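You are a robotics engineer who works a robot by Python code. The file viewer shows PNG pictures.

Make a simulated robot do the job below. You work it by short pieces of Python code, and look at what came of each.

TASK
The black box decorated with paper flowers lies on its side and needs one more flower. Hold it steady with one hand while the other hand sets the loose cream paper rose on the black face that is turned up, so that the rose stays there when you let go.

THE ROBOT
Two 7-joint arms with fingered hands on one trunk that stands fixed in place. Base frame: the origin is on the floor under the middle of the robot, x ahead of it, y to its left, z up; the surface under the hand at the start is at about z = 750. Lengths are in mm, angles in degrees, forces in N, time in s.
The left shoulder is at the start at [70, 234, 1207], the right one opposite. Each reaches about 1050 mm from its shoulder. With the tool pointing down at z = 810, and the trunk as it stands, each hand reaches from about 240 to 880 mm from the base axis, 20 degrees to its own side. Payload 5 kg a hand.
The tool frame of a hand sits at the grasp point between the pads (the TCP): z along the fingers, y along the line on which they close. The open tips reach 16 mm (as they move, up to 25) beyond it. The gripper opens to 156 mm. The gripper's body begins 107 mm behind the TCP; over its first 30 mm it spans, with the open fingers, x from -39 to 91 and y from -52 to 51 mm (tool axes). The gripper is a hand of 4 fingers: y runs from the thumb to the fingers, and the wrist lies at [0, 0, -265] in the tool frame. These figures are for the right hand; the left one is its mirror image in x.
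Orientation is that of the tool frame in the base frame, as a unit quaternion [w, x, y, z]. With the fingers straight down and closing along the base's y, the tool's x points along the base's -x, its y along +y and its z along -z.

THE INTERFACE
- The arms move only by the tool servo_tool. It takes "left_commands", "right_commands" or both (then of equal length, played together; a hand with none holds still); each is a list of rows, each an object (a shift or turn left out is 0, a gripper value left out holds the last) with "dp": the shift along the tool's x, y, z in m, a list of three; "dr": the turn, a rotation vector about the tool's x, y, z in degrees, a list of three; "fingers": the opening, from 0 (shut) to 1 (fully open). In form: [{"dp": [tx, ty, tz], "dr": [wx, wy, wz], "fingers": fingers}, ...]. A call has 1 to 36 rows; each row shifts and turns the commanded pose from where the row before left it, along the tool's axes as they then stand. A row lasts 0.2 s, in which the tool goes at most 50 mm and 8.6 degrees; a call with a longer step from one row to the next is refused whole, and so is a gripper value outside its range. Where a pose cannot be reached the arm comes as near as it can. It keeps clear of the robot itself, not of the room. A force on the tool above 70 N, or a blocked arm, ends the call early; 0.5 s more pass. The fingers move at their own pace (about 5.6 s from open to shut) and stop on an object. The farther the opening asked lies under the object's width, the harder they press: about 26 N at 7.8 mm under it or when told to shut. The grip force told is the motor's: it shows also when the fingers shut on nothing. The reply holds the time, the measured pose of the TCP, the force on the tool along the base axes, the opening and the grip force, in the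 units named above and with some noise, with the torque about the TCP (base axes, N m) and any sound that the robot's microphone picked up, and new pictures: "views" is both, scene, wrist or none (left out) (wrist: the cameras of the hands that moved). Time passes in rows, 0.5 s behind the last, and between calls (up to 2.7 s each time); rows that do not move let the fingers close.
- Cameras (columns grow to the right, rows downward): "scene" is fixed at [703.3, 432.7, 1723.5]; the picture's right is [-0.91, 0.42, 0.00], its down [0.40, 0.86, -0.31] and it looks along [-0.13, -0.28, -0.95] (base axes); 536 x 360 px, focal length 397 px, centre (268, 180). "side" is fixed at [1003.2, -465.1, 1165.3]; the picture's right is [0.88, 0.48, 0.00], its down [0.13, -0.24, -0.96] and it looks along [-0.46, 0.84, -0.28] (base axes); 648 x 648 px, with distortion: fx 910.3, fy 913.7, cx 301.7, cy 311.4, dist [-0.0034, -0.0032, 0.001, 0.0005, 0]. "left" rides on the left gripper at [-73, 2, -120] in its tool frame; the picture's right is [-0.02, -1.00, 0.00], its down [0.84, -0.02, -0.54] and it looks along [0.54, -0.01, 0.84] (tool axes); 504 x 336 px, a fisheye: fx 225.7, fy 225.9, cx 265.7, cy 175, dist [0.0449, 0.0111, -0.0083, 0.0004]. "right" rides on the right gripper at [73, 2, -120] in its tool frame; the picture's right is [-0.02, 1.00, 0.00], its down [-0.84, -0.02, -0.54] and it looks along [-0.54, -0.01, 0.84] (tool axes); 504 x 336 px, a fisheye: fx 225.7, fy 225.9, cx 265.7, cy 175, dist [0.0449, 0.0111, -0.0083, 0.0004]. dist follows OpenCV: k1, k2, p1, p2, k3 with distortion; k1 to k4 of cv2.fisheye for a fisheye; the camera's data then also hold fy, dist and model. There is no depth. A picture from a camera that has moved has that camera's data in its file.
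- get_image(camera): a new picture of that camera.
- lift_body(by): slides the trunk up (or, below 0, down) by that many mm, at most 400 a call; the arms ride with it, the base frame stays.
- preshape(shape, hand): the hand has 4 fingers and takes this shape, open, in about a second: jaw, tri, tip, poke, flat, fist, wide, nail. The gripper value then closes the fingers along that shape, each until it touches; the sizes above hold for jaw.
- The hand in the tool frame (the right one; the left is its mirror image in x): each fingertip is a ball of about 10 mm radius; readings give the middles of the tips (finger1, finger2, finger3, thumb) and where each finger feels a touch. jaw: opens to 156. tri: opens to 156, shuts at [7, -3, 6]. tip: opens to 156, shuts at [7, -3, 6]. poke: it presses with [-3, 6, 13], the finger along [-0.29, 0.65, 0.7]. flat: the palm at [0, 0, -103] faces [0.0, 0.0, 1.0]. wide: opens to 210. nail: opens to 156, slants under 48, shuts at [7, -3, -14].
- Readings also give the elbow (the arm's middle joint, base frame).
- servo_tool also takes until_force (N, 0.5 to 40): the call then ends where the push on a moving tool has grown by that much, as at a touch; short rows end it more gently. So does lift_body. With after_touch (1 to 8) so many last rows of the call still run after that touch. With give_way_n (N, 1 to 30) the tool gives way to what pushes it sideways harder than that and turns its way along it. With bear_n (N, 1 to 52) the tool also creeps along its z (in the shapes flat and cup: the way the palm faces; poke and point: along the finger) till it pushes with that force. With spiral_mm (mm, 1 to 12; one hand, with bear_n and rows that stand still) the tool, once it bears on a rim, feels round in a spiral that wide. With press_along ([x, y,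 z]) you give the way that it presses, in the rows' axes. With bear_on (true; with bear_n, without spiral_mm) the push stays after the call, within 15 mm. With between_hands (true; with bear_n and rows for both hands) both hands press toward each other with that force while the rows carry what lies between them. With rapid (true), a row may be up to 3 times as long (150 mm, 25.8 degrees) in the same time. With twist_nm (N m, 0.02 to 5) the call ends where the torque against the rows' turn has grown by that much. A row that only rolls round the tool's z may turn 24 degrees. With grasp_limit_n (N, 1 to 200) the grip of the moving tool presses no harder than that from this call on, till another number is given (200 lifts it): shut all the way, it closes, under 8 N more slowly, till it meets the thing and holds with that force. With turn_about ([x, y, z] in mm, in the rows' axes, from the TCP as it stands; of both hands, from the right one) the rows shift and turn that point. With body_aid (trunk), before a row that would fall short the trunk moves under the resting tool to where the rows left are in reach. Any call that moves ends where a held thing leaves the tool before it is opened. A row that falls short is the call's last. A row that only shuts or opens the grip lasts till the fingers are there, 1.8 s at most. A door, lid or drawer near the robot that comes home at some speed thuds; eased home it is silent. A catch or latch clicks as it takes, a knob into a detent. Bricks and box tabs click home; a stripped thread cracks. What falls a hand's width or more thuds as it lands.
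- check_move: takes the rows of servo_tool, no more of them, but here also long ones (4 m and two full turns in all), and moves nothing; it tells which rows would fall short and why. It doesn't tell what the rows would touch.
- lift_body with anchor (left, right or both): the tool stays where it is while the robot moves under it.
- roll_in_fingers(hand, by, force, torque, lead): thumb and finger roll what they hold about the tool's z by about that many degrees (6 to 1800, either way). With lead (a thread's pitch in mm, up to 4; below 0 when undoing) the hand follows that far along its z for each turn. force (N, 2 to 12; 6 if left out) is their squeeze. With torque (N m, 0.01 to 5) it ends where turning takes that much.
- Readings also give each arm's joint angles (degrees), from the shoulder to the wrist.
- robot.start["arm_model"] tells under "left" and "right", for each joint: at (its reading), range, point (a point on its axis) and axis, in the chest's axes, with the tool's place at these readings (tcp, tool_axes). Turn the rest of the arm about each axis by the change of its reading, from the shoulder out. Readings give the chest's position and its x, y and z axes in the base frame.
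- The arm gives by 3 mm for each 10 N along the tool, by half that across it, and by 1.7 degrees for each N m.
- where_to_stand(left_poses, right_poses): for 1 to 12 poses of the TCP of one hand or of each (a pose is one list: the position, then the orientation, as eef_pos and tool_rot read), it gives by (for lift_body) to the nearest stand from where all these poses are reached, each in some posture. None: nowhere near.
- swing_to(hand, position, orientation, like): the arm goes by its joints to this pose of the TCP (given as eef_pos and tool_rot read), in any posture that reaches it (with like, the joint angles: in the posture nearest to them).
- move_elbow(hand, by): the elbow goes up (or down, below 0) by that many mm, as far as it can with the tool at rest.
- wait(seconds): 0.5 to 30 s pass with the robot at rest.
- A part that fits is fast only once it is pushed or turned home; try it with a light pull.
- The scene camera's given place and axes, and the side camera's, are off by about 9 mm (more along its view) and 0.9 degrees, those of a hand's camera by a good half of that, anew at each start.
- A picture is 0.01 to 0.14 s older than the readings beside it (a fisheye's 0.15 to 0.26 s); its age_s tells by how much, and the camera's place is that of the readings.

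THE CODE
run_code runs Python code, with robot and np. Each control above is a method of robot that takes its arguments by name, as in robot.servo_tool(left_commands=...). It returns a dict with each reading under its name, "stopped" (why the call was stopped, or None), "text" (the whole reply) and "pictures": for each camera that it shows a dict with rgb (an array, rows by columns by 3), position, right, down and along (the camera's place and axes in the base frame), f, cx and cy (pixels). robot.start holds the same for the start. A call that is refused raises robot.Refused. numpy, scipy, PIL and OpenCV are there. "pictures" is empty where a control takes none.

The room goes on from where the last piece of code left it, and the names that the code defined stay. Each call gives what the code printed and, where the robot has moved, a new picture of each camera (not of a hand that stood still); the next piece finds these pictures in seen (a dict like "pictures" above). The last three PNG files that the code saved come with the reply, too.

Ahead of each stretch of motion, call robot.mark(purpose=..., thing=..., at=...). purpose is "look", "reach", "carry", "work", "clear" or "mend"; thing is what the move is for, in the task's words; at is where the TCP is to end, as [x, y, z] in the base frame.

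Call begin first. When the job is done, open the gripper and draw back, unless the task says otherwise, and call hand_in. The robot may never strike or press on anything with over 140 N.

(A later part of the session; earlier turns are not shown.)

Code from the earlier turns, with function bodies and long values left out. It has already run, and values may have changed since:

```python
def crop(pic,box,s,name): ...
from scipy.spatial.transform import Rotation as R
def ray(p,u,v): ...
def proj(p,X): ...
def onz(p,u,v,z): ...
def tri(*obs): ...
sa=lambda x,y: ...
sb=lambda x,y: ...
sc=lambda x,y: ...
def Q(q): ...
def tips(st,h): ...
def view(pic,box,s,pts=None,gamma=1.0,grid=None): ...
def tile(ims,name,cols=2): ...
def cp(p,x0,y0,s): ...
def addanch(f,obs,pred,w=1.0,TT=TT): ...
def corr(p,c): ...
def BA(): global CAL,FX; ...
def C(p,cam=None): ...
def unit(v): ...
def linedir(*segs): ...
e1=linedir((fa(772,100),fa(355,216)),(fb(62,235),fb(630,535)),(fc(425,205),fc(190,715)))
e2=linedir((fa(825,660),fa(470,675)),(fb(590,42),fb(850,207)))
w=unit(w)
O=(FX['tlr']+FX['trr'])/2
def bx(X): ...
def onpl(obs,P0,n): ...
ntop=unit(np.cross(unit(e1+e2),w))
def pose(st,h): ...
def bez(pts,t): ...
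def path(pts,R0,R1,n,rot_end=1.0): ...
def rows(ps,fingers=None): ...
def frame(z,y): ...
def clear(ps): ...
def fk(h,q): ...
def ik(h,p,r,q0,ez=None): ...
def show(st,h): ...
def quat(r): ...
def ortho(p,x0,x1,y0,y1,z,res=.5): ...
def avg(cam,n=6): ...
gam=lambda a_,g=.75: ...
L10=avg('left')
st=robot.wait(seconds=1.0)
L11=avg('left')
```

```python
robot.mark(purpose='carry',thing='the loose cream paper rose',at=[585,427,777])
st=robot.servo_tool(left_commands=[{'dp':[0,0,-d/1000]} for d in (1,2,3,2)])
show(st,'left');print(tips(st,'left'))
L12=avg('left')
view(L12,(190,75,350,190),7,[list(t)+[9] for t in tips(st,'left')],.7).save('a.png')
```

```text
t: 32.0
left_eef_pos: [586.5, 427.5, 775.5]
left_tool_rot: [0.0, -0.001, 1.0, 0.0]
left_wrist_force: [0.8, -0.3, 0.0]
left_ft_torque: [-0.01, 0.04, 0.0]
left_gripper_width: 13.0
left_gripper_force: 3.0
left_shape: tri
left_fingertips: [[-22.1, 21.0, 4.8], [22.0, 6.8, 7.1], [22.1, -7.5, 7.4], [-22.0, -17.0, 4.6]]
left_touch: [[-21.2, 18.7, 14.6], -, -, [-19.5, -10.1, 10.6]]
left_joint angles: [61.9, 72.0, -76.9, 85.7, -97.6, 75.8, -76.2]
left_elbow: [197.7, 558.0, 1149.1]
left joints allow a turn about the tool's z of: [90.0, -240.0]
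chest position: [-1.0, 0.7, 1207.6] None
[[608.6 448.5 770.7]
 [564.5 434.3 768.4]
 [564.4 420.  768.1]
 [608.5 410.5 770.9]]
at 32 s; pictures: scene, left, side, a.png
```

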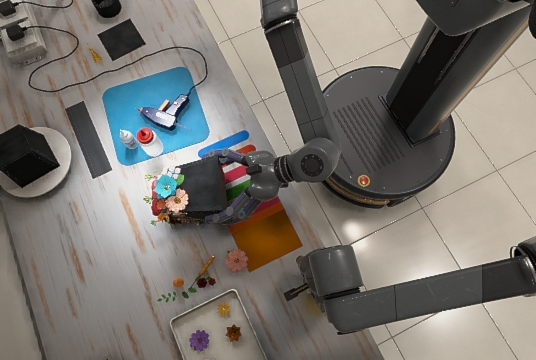

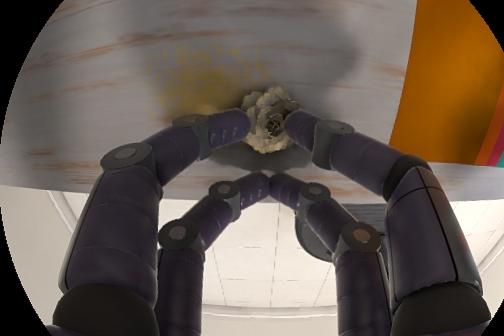

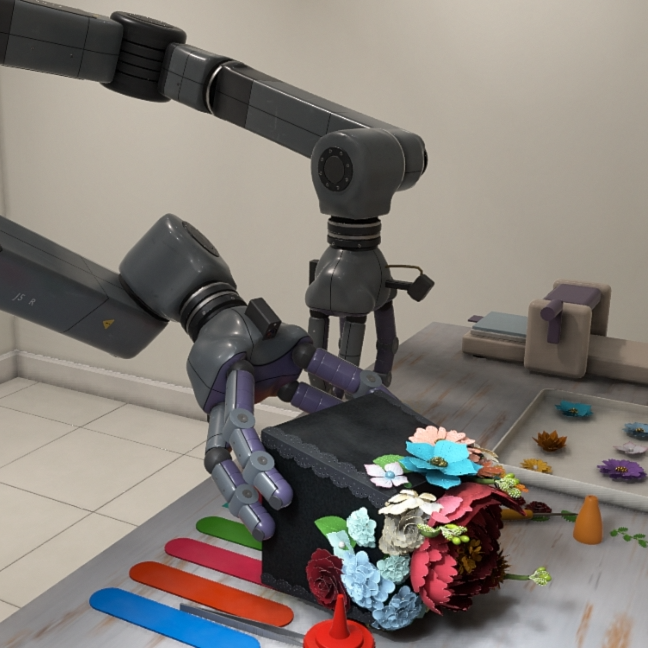

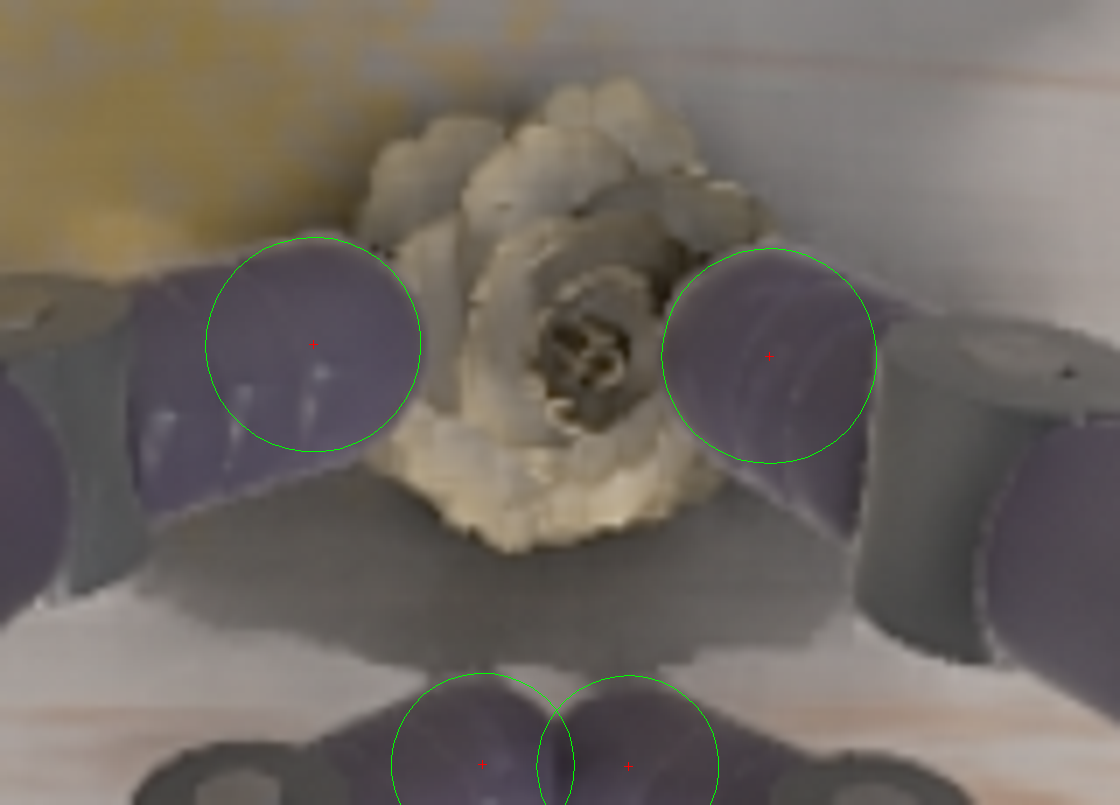

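```python
robot.mark(purpose='mend',thing='the loose cream paper rose',at=[586,428,760])
st=robot.preshape(shape='nail',hand='left')
show(st,'left')
st=robot.servo_tool(left_commands=[{'fingers':48/156}]*3)
show(st,'left');print(tips(st,'left'))
L13=avg('left')
view(L13,(190,75,350,190),7,[list(t)+[9] for t in tips(st,'left')],.7).save('a.png')
```

```text
t: 32.9
left_eef_pos: [586.6, 427.3, 775.4]
left_tool_rot: [0.0, -0.001, 1.0, 0.0]
left_wrist_force: [0.4, -0.9, -1.0]
left_ft_torque: [0.01, 0.02, -0.02]
left_gripper_width: 142.8
left_gripper_force: 0.0
left_shape: nail
left_fingertips: [[-22.0, 83.8, 6.8], [22.0, 84.1, 7.0], [21.8, -84.0, 7.0], [-22.3, -85.3, 7.5]]
left_joint angles: [61.9, 71.9, -76.9, 85.6, -97.6, 75.8, -76.2]
left_elbow: [197.7, 558.0, 1149.1]
chest position: [-1.0, 0.7, 1207.6] None
t: 35.6
left_eef_pos: [586.6, 427.4, 775.4]
left_tool_rot: [0.0, -0.001, 1.0, 0.0]
left_wrist_force: [-0.2, -0.3, 0.2]
left_mean force: [-0.09, 0.08, 0.04]
left_ft_torque: [-0.01, 0.02, -0.01]
left_gripper_width: 48.0
left_gripper_force: 0.1
left_shape: nail
left_fingertips: [[-21.7, 34.0, -13.6], [22.1, 33.4, -14.2], [21.4, -32.5, -13.5], [-23.1, -33.5, -13.0]]
left_joint angles: [61.9, 71.9, -76.9, 85.6, -97.6, 75.8, -76.2]
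left_elbow: [197.7, 558.0, 1149.1]
left joints allow a turn about the tool's z of: [90.0, -240.0]
chest position: [-1.0, 0.7, 1207.6] None
[[608.2 461.4 789. ]
 [564.4 460.8 789.6]
 [565.3 394.9 788.9]
 [609.8 393.9 788.4]]
at 36 s; pictures: scene, left, side, a.png
```

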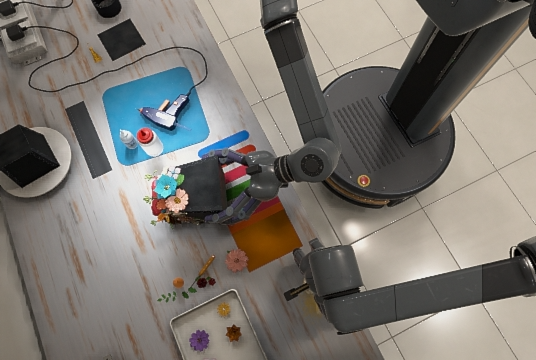

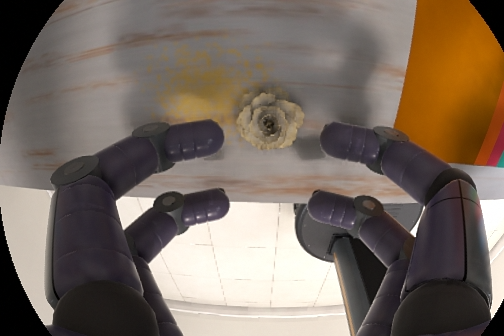

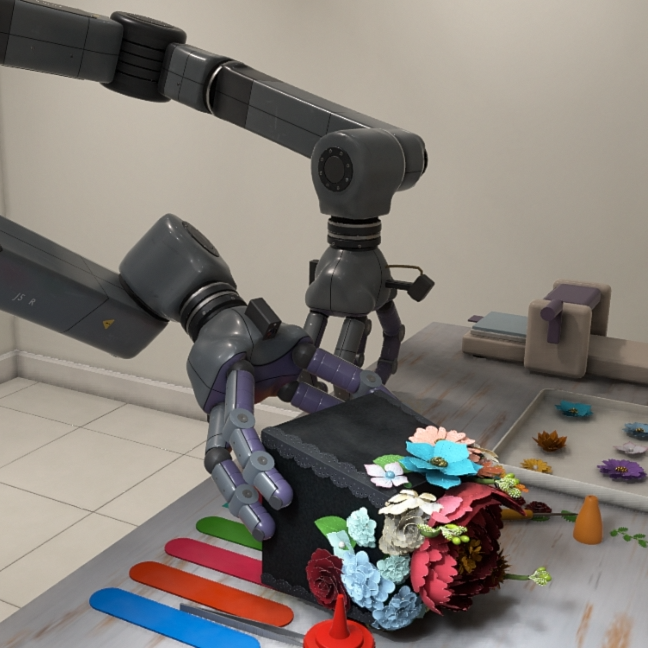

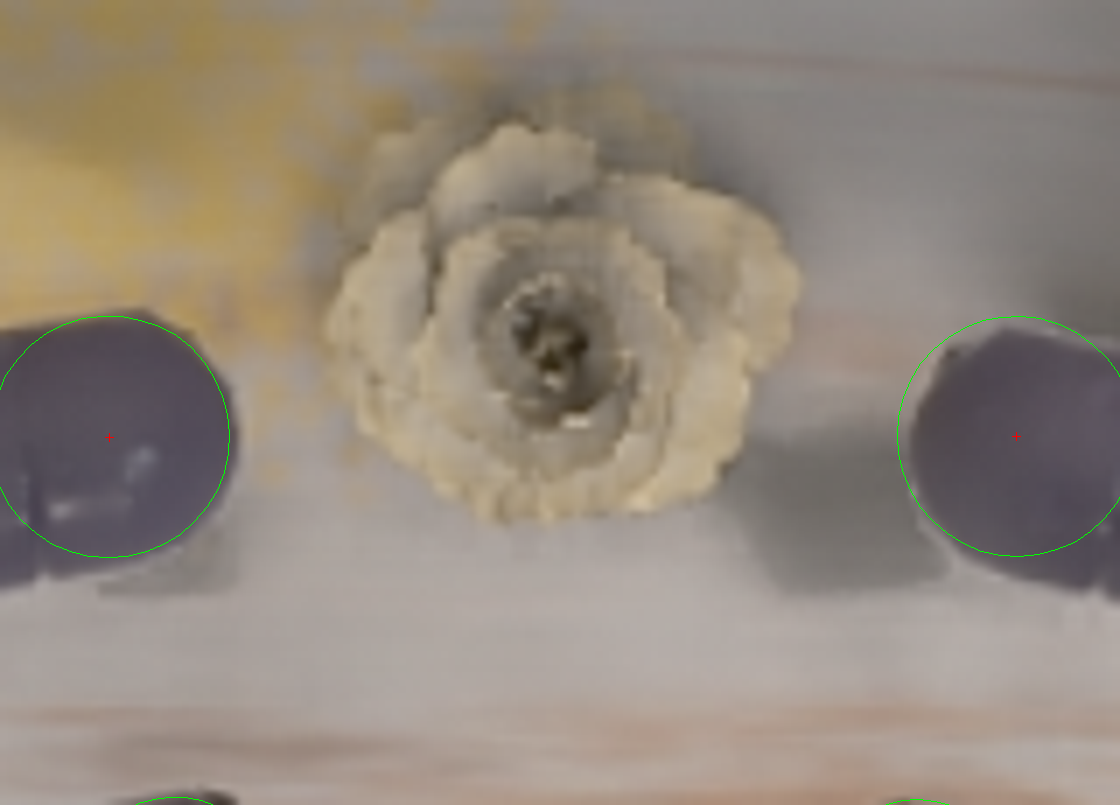

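```python
f13=cp(L13,190,75,7);c=onz(*f13(560,303),756);print(c,onz(*f13(552,340),764))
p0,r0=pose(st,'left');tp=tips(st,'left');mid=(tp[0]+tp[3])/2
d=np.r_[(c-mid)[:2]-[0.5,0],0];print(d)
tgt=p0+d+[0,0,-21]
robot.mark(purpose='reach',thing='the loose cream paper rose',at=(tgt-[0,0,6]).round().tolist())
st=robot.servo_tool(left_commands=rows(path([p0,p0+d+[0,0,-8],tgt],r0,r0,5))+[{'dp':[0,0,.0012]}]*10,until_force=2.5)
show(st,'left');print(tips(st,'left'))
L14=avg('left')
view(L14,(180,80,360,205),6,[list(t)+[9] for t in tips(st,'left')],.7).save('a.png')
```

```text
[607.7 427.7 756. ] [606.9 428.5 764. ]
[-1.8  0.   0. ]
t: 39.3
left_eef_pos: [583.9, 428.0, 746.1]
left_tool_rot: [0.0, -0.001, 1.0, 0.001]
left_wrist_force: [0.8, 0.4, 1.5]
left_ft_torque: [0.03, -0.01, 0.01]
left_gripper_width: 47.1
left_gripper_force: 0.1
left_shape: nail
left_fingertips: [[-21.7, 34.0, -13.6], [22.1, 33.4, -14.2], [21.4, -32.5, -13.5], [-23.1, -33.5, -13.0]]
left_touch: [-, [21.6, 28.0, -4.6], [21.9, -27.9, -4.4], -]
left_joint angles: [59.7, 70.6, -77.6, 83.8, -98.2, 72.8, -76.5]
left_elbow: [198.9, 554.4, 1144.0]
left joints allow a turn about the tool's z of: [90.0, -250.0]
chest position: [-1.1, 0.6, 1207.6]
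stopped in row 15 (left hand): the force on the tool changed by as much as was asked; the commanded pose now lies on the row's line, as far along as the tool got stopped in row 15 (left hand): the force on the tool changed by as much as was asked; the commanded pose now lies on the row's line, as far along as the tool got
[[605.5 462.  759.8]
 [561.7 461.3 760.4]
 [562.6 395.4 759.5]
 [607.1 394.5 759. ]]
at 39 s; pictures: scene, left, side, a.png
```

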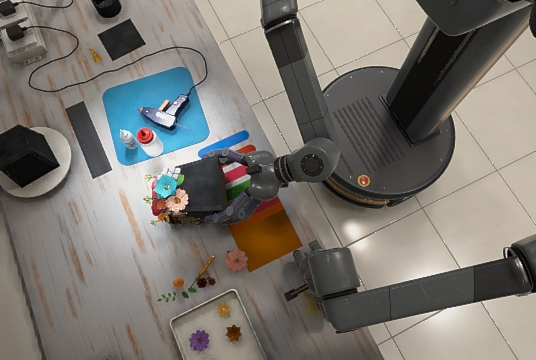

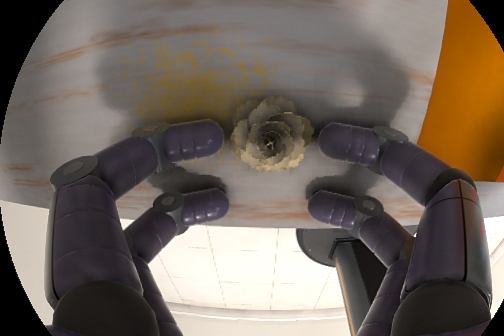

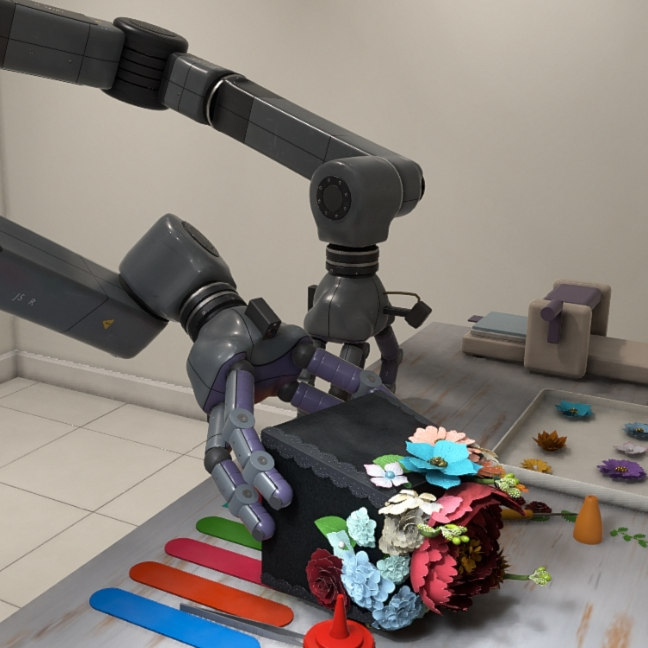

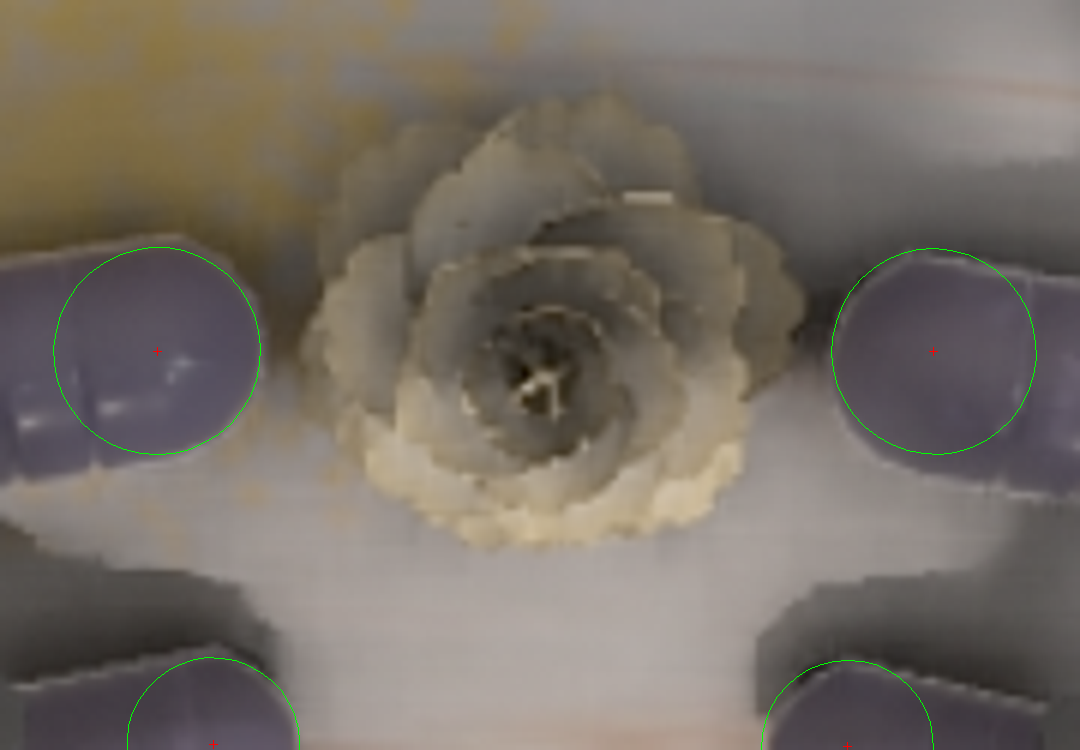

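```python
st=robot.servo_tool(left_commands=[{'dr':[0,0.8,0]}]+[{'fingers':0.0}]*9,grasp_limit_n=5,bear_n=3)
show(st,'left');print(tips(st,'left'))
L15=avg('left')
view(L15,(180,80,360,205),6,[list(t)+[9] for t in tips(st,'left')],.7).save('a.png')
```

```text
t: 43.3
left_eef_pos: [584.6, 427.2, 745.7]
left_tool_rot: [-0.005, -0.002, 1.0, 0.003]
left_wrist_force: [-1.2, -0.7, 3.5]
left_mean force: [-0.16, -0.74, 2.56]
left_ft_torque: [-0.05, -0.07, -0.03]
left_gripper_width: 30.2
left_gripper_force: 5.0
left_shape: nail
left_fingertips: [[-21.9, 23.9, -14.0], [22.5, 6.8, -14.3], [22.4, -8.1, -13.3], [-22.7, -29.1, -14.1]]
left_touch: [[-20.4, 17.6, -6.9], -, -, [-26.0, -24.2, -6.3]]
left_joint angles: [59.9, 70.1, -77.6, 83.3, -98.5, 73.6, -76.4]
left_elbow: [202.0, 551.4, 1137.2]
left joints allow a turn about the tool's z of: [90.0, -250.0]
chest position: [-1.2, 0.5, 1207.6] None
[[606.5 451.1 759.6]
 [562.2 433.8 760.3]
 [562.4 418.9 759.2]
 [607.6 398.1 759.4]]
at 43 s; pictures: scene, left, side, a.png
```

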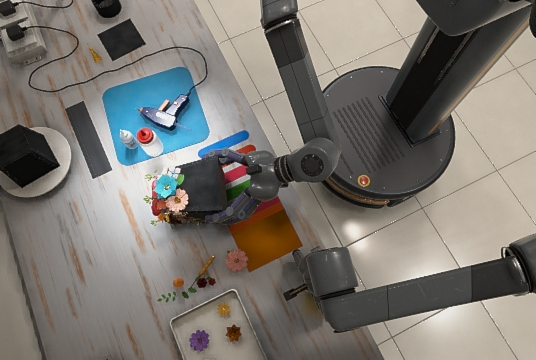

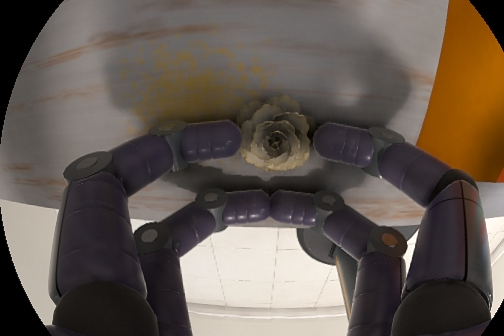

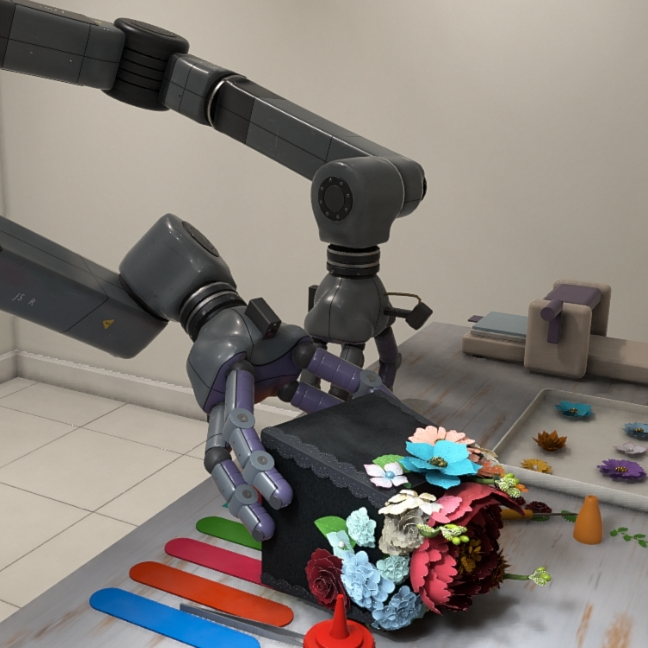

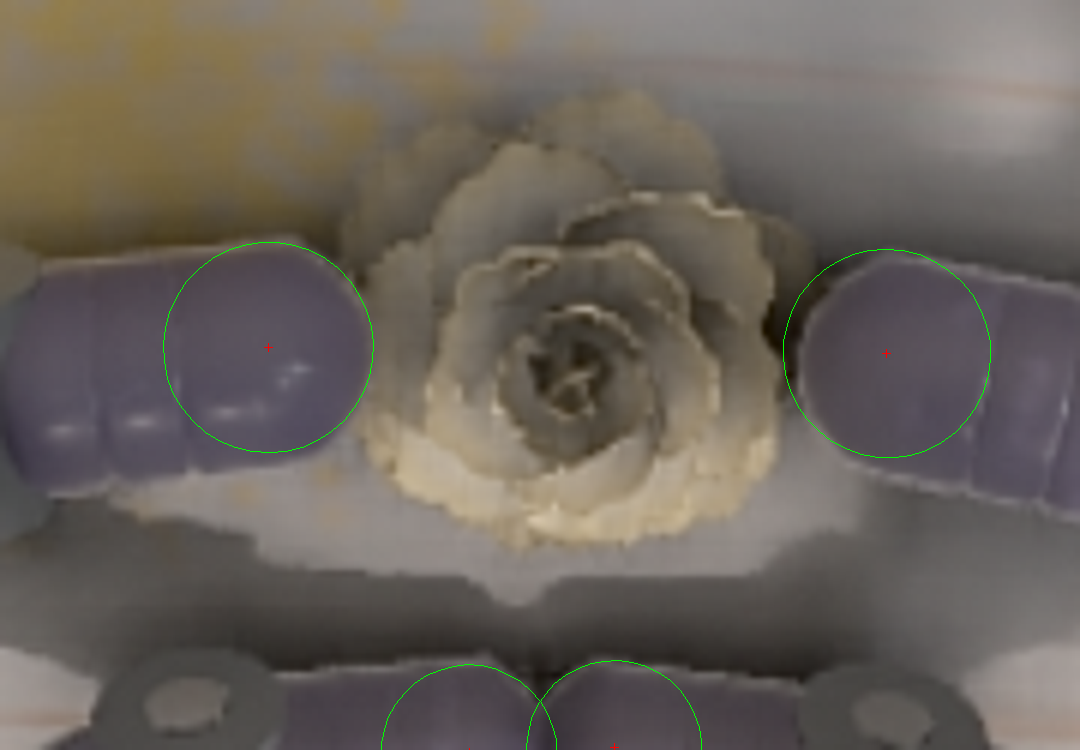

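```python
robot.mark(purpose='carry',thing='the loose cream paper rose',at=[716,136,880])
st=robot.servo_tool(left_commands=[{'dp':[0,0,-d/1000]} for d in (3,6,7,4)])
show(st,'left');print(tips(st,'left'))
L16=avg('left')
view(L16,(180,80,360,205),6,[list(t)+[9] for t in tips(st,'left')],.7).save('a.png')
```

```text
t: 44.5
left_eef_pos: [582.9, 427.4, 764.1]
left_tool_rot: [-0.006, -0.001, 1.0, 0.004]
left_wrist_force: [-0.3, 0.0, 1.0]
left_ft_torque: [0.04, -0.04, 0.0]
left_gripper_width: 30.1
left_gripper_force: 5.1
left_shape: nail
left_fingertips: [[-21.9, 23.9, -14.0], [22.5, 6.8, -14.3], [22.4, -8.1, -13.3], [-22.7, -29.1, -14.1]]
left_joint angles: [60.9, 71.0, -76.8, 84.7, -98.2, 75.6, -76.1]
left_elbow: [203.6, 555.0, 1146.6]
left joints allow a turn about the tool's z of: [90.0, -250.0]
chest position: [-1.0, 0.7, 1207.6] None
[[604.9 451.2 778. ]
 [560.6 434.  778.7]
 [560.7 419.1 777.6]
 [605.8 398.2 777.7]]
at 45 s; pictures: scene, left, side, a.png
```

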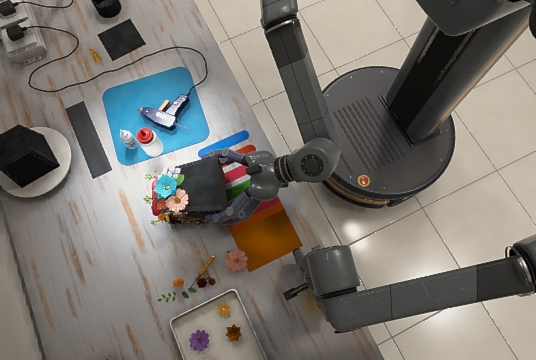

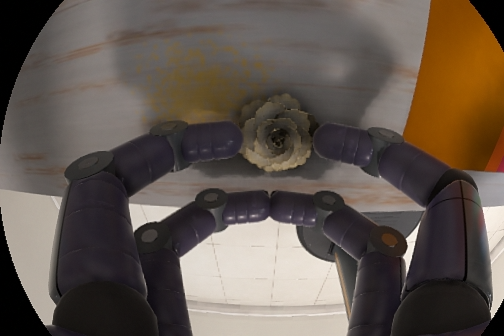

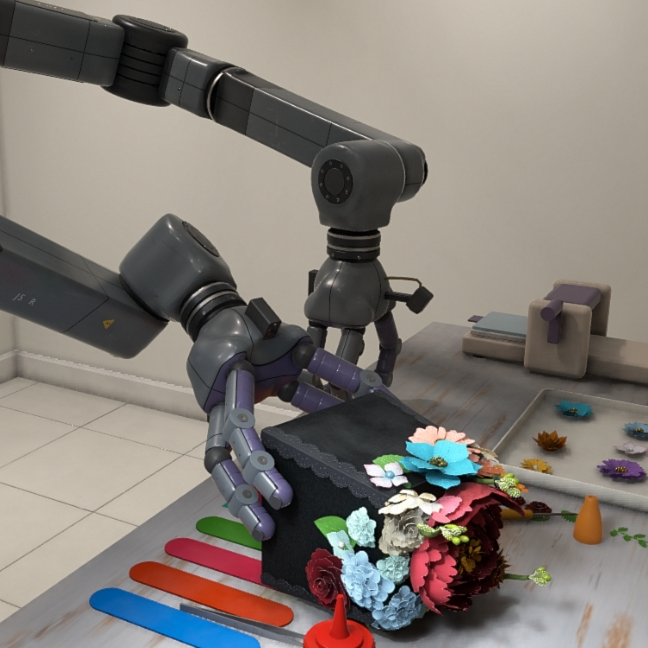

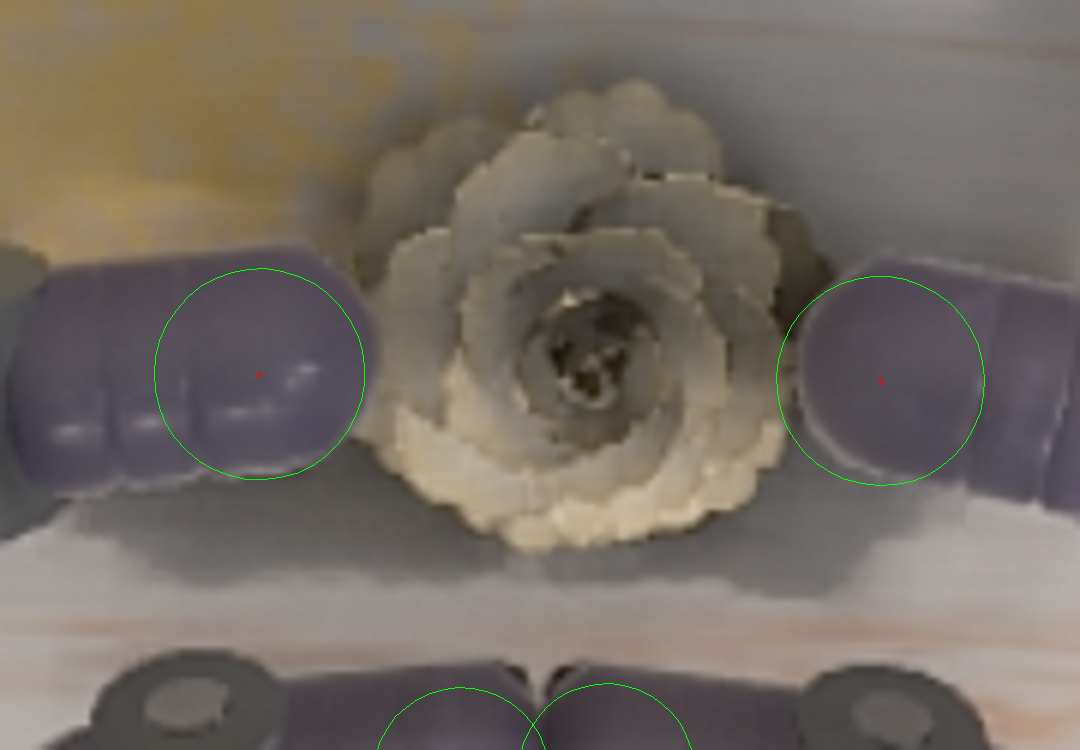

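```python
RB=np.array([-23,-3,-4.5])
SPOT=O+44*unit(e1+e2)-1*w-[0,0,1]
RP=frame(-ntop,w)*R.from_rotvec([0,np.radians(1.0),0])
PL=SPOT-RP.apply(RB);HOV=PL+22*ntop
p0,r0=pose(st,'left')
pc=path([p0,p0+[10,0,200],HOV+[15,110,110],HOV],r0,RP,22,.9)
pR,rR=pose(st,'right')
sphR=[(pR+rR.apply(v[:3]),v[3]) for v in np.array([[x,s*y,z,14] for x in(-22,22) for s in(-1,1) for y,z in((74,6),(78,-30),(62,-70),(40,-110))]+[[0,0,-135,58],[-50,0,-140,25],[0,0,-200,40],[0,0,-265,65]],float)]
ptsL=np.array([[x,s*y,z,14] for x in(-22,22) for s in(-1,1) for y,z in((25,-14),(62,-35),(65,-75),(40,-110))]+[[0,0,-135,58],[50,0,-140,25],[-73,0,-120,25],[0,0,-265,65]],float)
dm=[min(np.linalg.norm(p+r.apply(v[:3])-c)-v[3]-rad for v in ptsL for c,rad in sphR) for p,r in pc]
print(PL,HOV,np.round(dm));print(np.array([p for p,r in pc])[::3])
print(robot.check_move(left_commands=rows(pc)+rows(path([HOV,PL],RP,RP,3)))['text'])
```

```text
[717.2 135.3 878.1] [719.7 134.4 899.9] [108. 109. 111. 110. 102.  92.  82.  74.  68.  65.  60.  58.  50.  40.
  31.  27.  29.  29.  31.  31.  31.  31.  32.]
[[582.9 427.4 764.1]
 [584.7 426.5 787.3]
 [595.8 415.3 845.4]
 [625.9 376.3 912.2]
 [669.6 306.4 953.3]
 [706.  226.8 953.3]
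 [720.2 165.  925.4]
 [720.  136.3 901.9]]
every row is in reach
left fingertips at the last pose, as now bent (base frame): [[750.0, 150.0, 891.0], [703.0, 149.0, 896.0], [698.0, 135.0, 896.0], [731.0, 100.0, 890.0]]
at 45 s; pictures: scene, side
```

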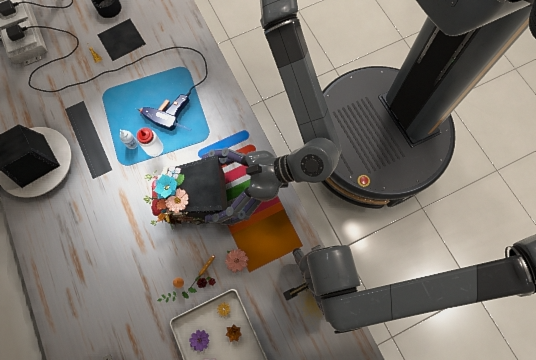

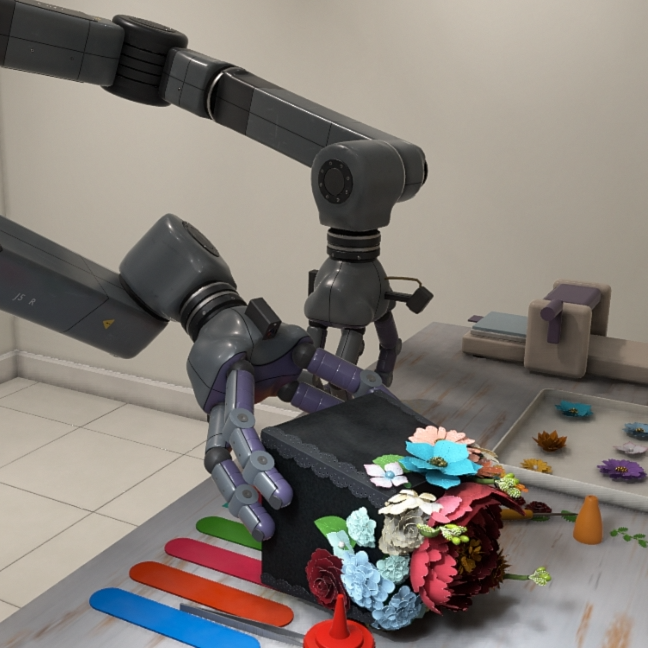

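```python
robot.mark(purpose='carry',thing='the loose cream paper rose',at=PL.round().tolist())
st=robot.servo_tool(left_commands=rows(pc))
show(st,'both');p0,r0=pose(st,'left');print(bx(p0+r0.apply(RB)))
D2=C(robot.get_image(camera='side')['pictures']['side'],'side')
view(D2,(240,320,500,520),4.5,[SPOT,FX['trr'],FX['tlr'],FX['blue'],FX['white']],.7).save('a.png')
```

```text
t: 49.2
left_eef_pos: [722.0, 136.2, 901.6]
left_tool_rot: [-0.07, 0.17, 0.983, 0.01]
left_wrist_force: [0.2, 0.1, 0.3]
left_ft_torque: [0.01, 0.0, 0.01]
left_gripper_width: 28.0
left_gripper_force: 5.3
left_shape: nail
left_fingertips: [[-21.9, 20.2, -13.7], [22.5, 6.8, -14.3], [22.4, -8.1, -13.3], [-22.1, -31.6, -11.8]]
left_touch: [[-21.7, 14.9, -6.9], -, -, [-23.2, -26.9, -4.0]]
left_joint angles: [79.7, 24.4, -76.3, 53.3, -101.9, 99.9, -82.0]
left_elbow: [401.4, 351.4, 1155.2]
right_eef_pos: [713.9, 134.9, 831.4]
right_tool_rot: [0.494, 0.15, 0.852, -0.088]
right_wrist_force: [0.3, 0.2, 0.5]
right_ft_torque: [0.04, 0.0, 0.0]
right_gripper_width: 133.0
right_gripper_force: 6.2
right_shape: jaw
right_fingertips: [[22.0, 71.4, 6.3], [-21.9, 74.1, 8.4], [-22.4, -75.3, 7.6], [22.3, -73.7, 7.2]]
right_touch: [[22.1, 64.0, 5.7], [-23.8, 64.8, -33.4], [-23.6, -66.5, -31.2], [21.9, -66.4, -3.3]]
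right_joint angles: [78.9, -4.6, -118.9, 78.1, 28.0, -88.8, 33.6]
right_elbow: [408.7, -176.6, 1124.7]
left joints allow a turn about the tool's z of: [90.0, -250.0]
chest position: [0.7, 0.1, 1206.1] None
[ 47.9   2.1 902.8]
at 49 s; pictures: scene, left, side, a.png
```

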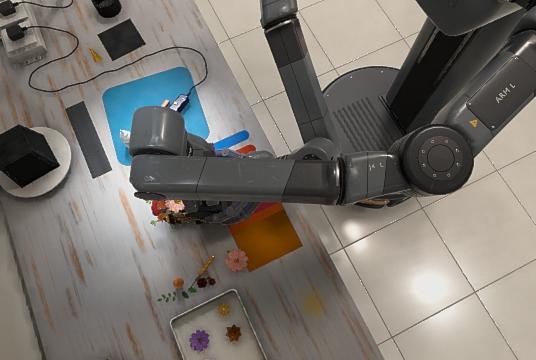

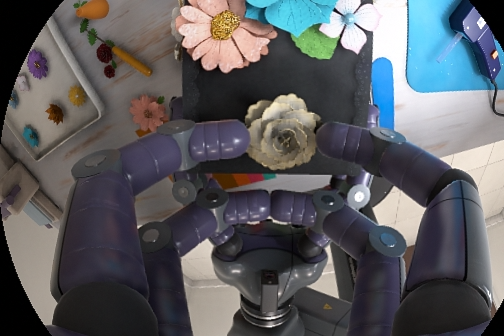

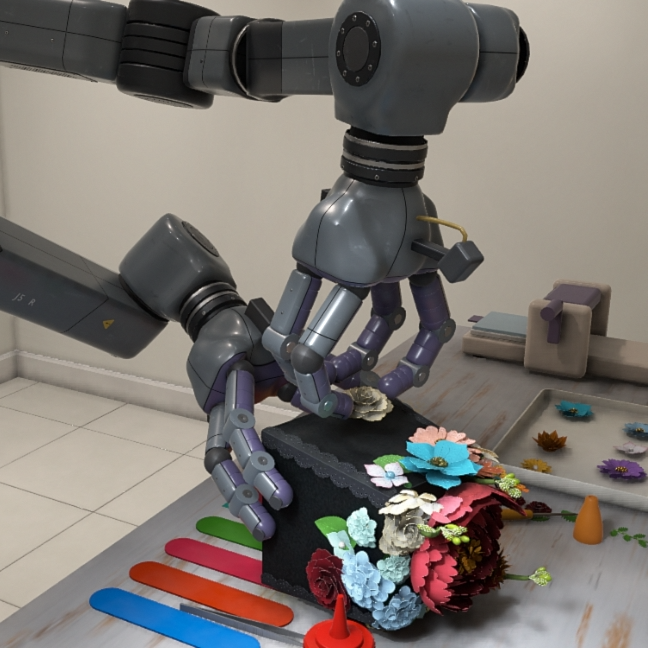

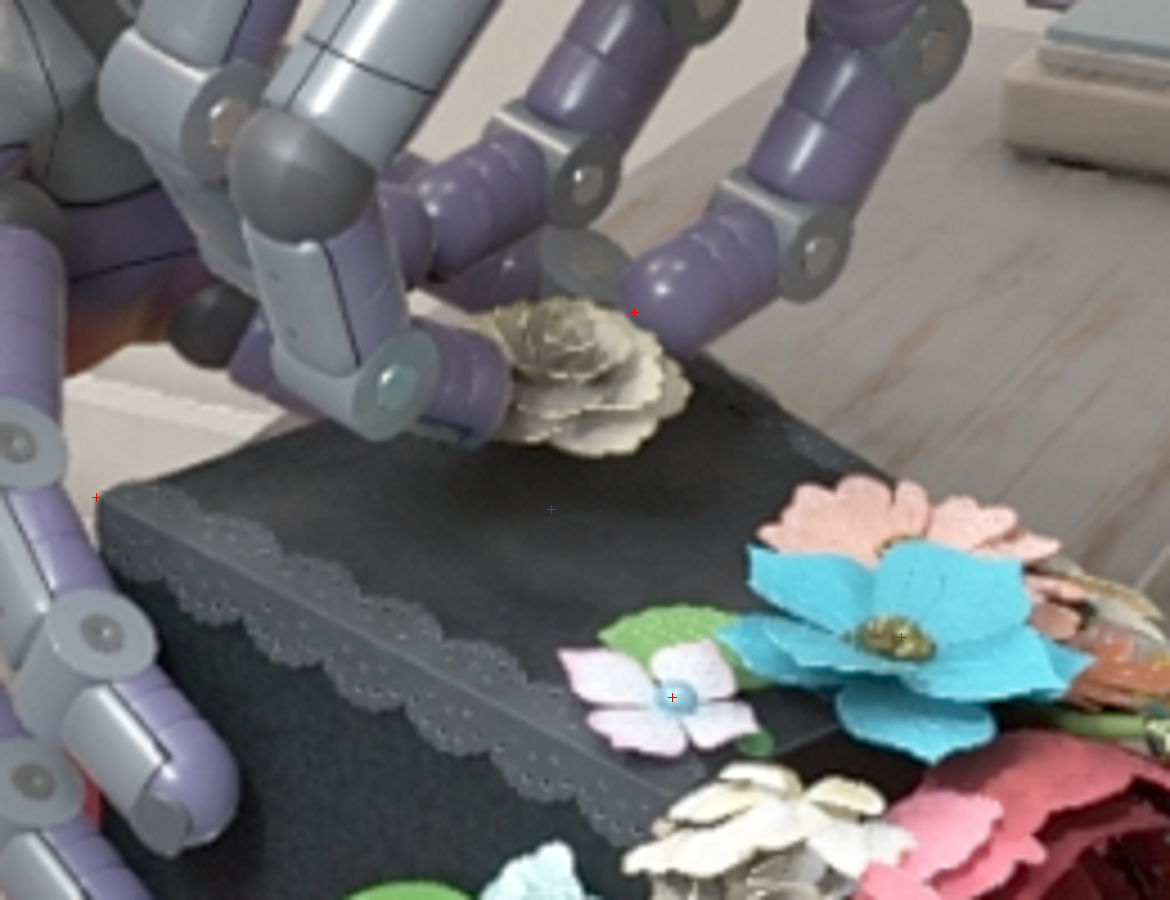

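```python
p0,r0=pose(st,'left')
cmd=[{'dp':[x/1000,0,d/1000]} for x,d in ((.5,3),(.7,5),(.5,5),(.3,3),(0,2))]+[{'dp':[0,0,.001]}]*12
st=robot.servo_tool(left_commands=cmd,until_force=1.5)
show(st,'both');p0,r0=pose(st,'left');print(bx(p0+r0.apply(RB)),(p0+r0.apply(RB)-SPOT)@ntop)
D2=C(robot.get_image(camera='side')['pictures']['side'],'side')
view(D2,(240,320,500,520),4.5,[SPOT,FX['trr'],FX['tlr'],FX['blue'],FX['white']],.7).save('a.png')
```

```text
t: 51.7
left_eef_pos: [716.6, 136.8, 880.7]
left_tool_rot: [-0.069, 0.17, 0.983, 0.01]
left_wrist_force: [0.6, -0.5, 0.0]
left_ft_torque: [0.01, -0.03, -0.06]
left_gripper_width: 28.5
left_gripper_force: 4.8
left_shape: nail
left_fingertips: [[-21.9, 20.1, -14.8], [22.5, 6.8, -14.3], [22.4, -8.1, -13.3], [-22.1, -31.6, -11.8]]
left_touch: [[-21.0, 13.0, -7.2], -, -, [-21.5, -27.1, -3.6]]
left_joint angles: [78.2, 25.3, -76.7, 54.6, -102.1, 98.3, -81.6]
left_elbow: [396.3, 352.5, 1145.6]
right_eef_pos: [713.9, 134.8, 831.4]
right_tool_rot: [0.494, 0.15, 0.852, -0.088]
right_wrist_force: [-0.3, -0.7, 0.4]
right_ft_torque: [0.05, -0.02, -0.02]
right_gripper_width: 133.0
right_gripper_force: 5.9
right_shape: jaw
right_fingertips: [[22.0, 71.4, 6.3], [-21.6, 73.3, 8.0], [-22.4, -75.3, 7.6], [22.3, -73.7, 7.2]]
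right_touch: [[21.8, 64.2, 6.7], [-22.7, 65.4, -32.9], [-23.4, -67.0, -30.6], [21.8, -65.6, -2.9]]
right_joint angles: [78.9, -4.6, -118.9, 78.1, 28.0, -88.8, 33.6]
right_elbow: [408.7, -176.6, 1124.7]
left joints allow a turn about the tool's z of: [90.0, -250.0]
chest position: [0.6, -0.0, 1206.1]
stopped in row 10 (left hand): the force on the tool changed by as much as was asked; the commanded pose now lies on the row's line, as far along as the tool got stopped in row 10 (left hand): the force on the tool changed by as much as was asked; the commanded pose now lies on the row's line, as far along as the tool got
[ 42.6   0.8 882. ] 2.483230685605101
at 52 s; pictures: scene, left, side, a.png
```

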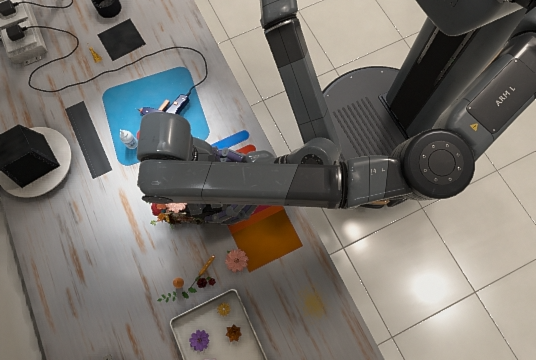

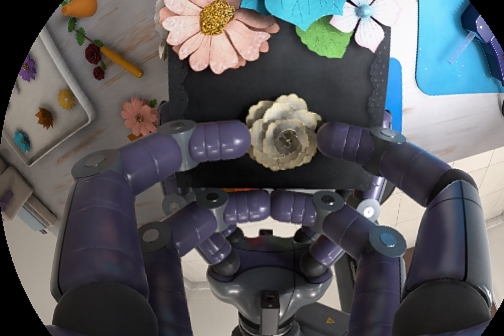

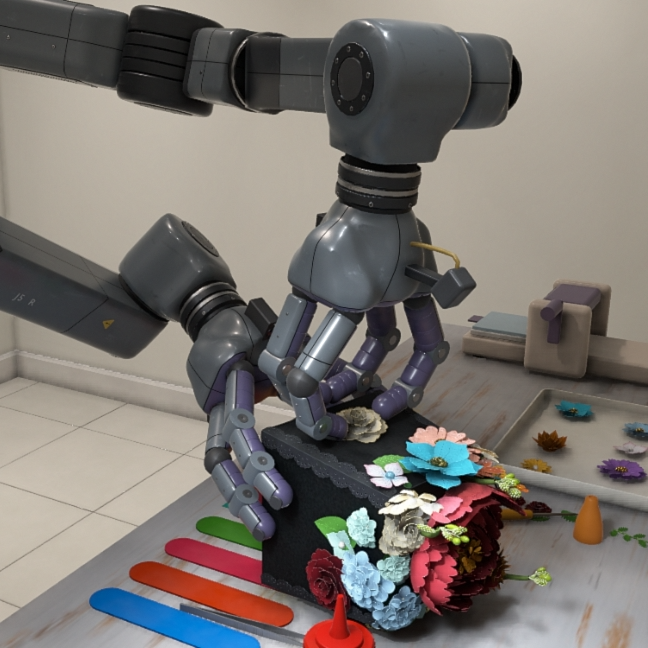

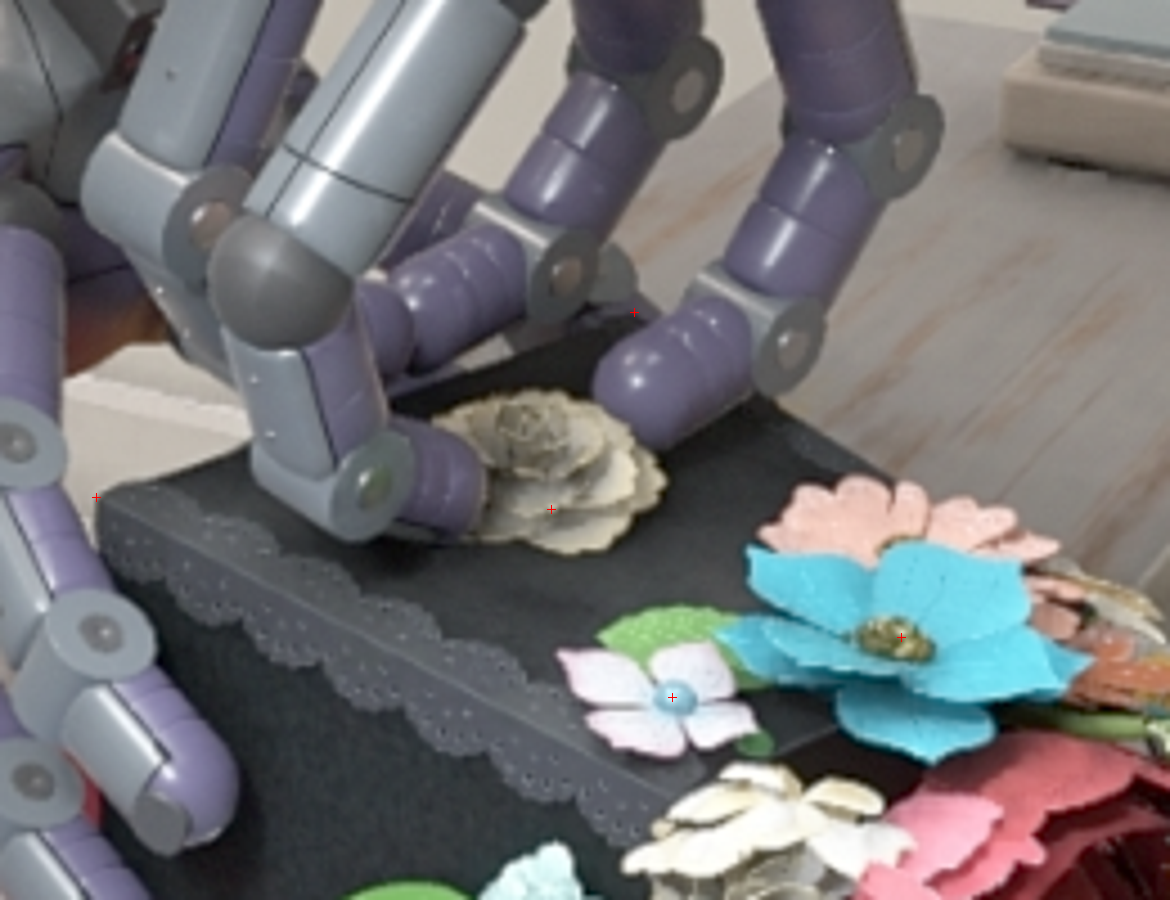

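```python
st=robot.servo_tool(left_commands=[{}]*3,bear_n=1.5)
show(st,'left')
p0,r0=pose(st,'left')
robot.mark(purpose='clear',thing='the loose cream paper rose',at=(p0+r0.apply([0,-5.5,-.6])).round().tolist())
fo=47.5/156
st=robot.servo_tool(left_commands=[{'fingers':fo}]+[{'dp':[0,-d/1000,-.0002],'fingers':fo} for d in (1.5,2.5,1.5)])
show(st,'left')
D2=C(robot.get_image(camera='side')['pictures']['side'],'side')
view(D2,(240,320,500,520),4.5,None,.7).save('a.png')
L17=avg('left');view(L17,(180,80,360,205),6,None,.7).save('b.png')
```

```text
t: 52.5
left_eef_pos: [716.4, 136.9, 880.4]
left_tool_rot: [-0.068, 0.17, 0.983, 0.011]
left_wrist_force: [0.2, 1.3, 2.4]
left_mean force: [0.27, 0.5, 1.22]
left_ft_torque: [-0.01, -0.04, 0.02]
left_gripper_width: 28.5
left_gripper_force: 5.0
left_shape: nail
left_fingertips: [[-21.9, 20.1, -14.8], [22.5, 6.8, -14.3], [22.4, -8.1, -13.3], [-22.1, -31.6, -11.8]]
left_touch: [[-21.3, 13.9, -8.1], -, -, [-21.8, -26.9, -4.6]]
left_joint angles: [78.1, 25.3, -76.7, 54.6, -102.2, 98.3, -81.5]
left_elbow: [399.1, 355.3, 1148.1]
left joints allow a turn about the tool's z of: [90.0, -250.0]
chest position: [0.5, 0.1, 1206.2] None
t: 55.2
left_eef_pos: [717.1, 131.1, 890.2]
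left_tool_rot: [-0.063, 0.168, 0.984, 0.001]
left_wrist_force: [3.2, 3.2, 14.8]
left_ft_torque: [-0.57, -0.2, 0.21]
left_gripper_width: 48.8
left_gripper_force: 0.0
left_shape: nail
left_fingertips: [[-22.1, 32.7, -14.2], [22.1, 32.4, -14.1], [22.2, -33.3, -13.9], [-21.2, -41.0, -2.2]]
left_touch: [-, -, -, [-24.1, -38.9, 8.0]]
left_joint angles: [78.3, 25.6, -76.0, 55.3, -101.5, 98.1, -80.9]
left_elbow: [397.0, 355.0, 1150.0]
left joints allow a turn about the tool's z of: [90.0, -250.0]
chest position: [-1.1, -0.2, 1207.0] None
at 55 s; pictures: scene, left, side, a.png, b.png
```

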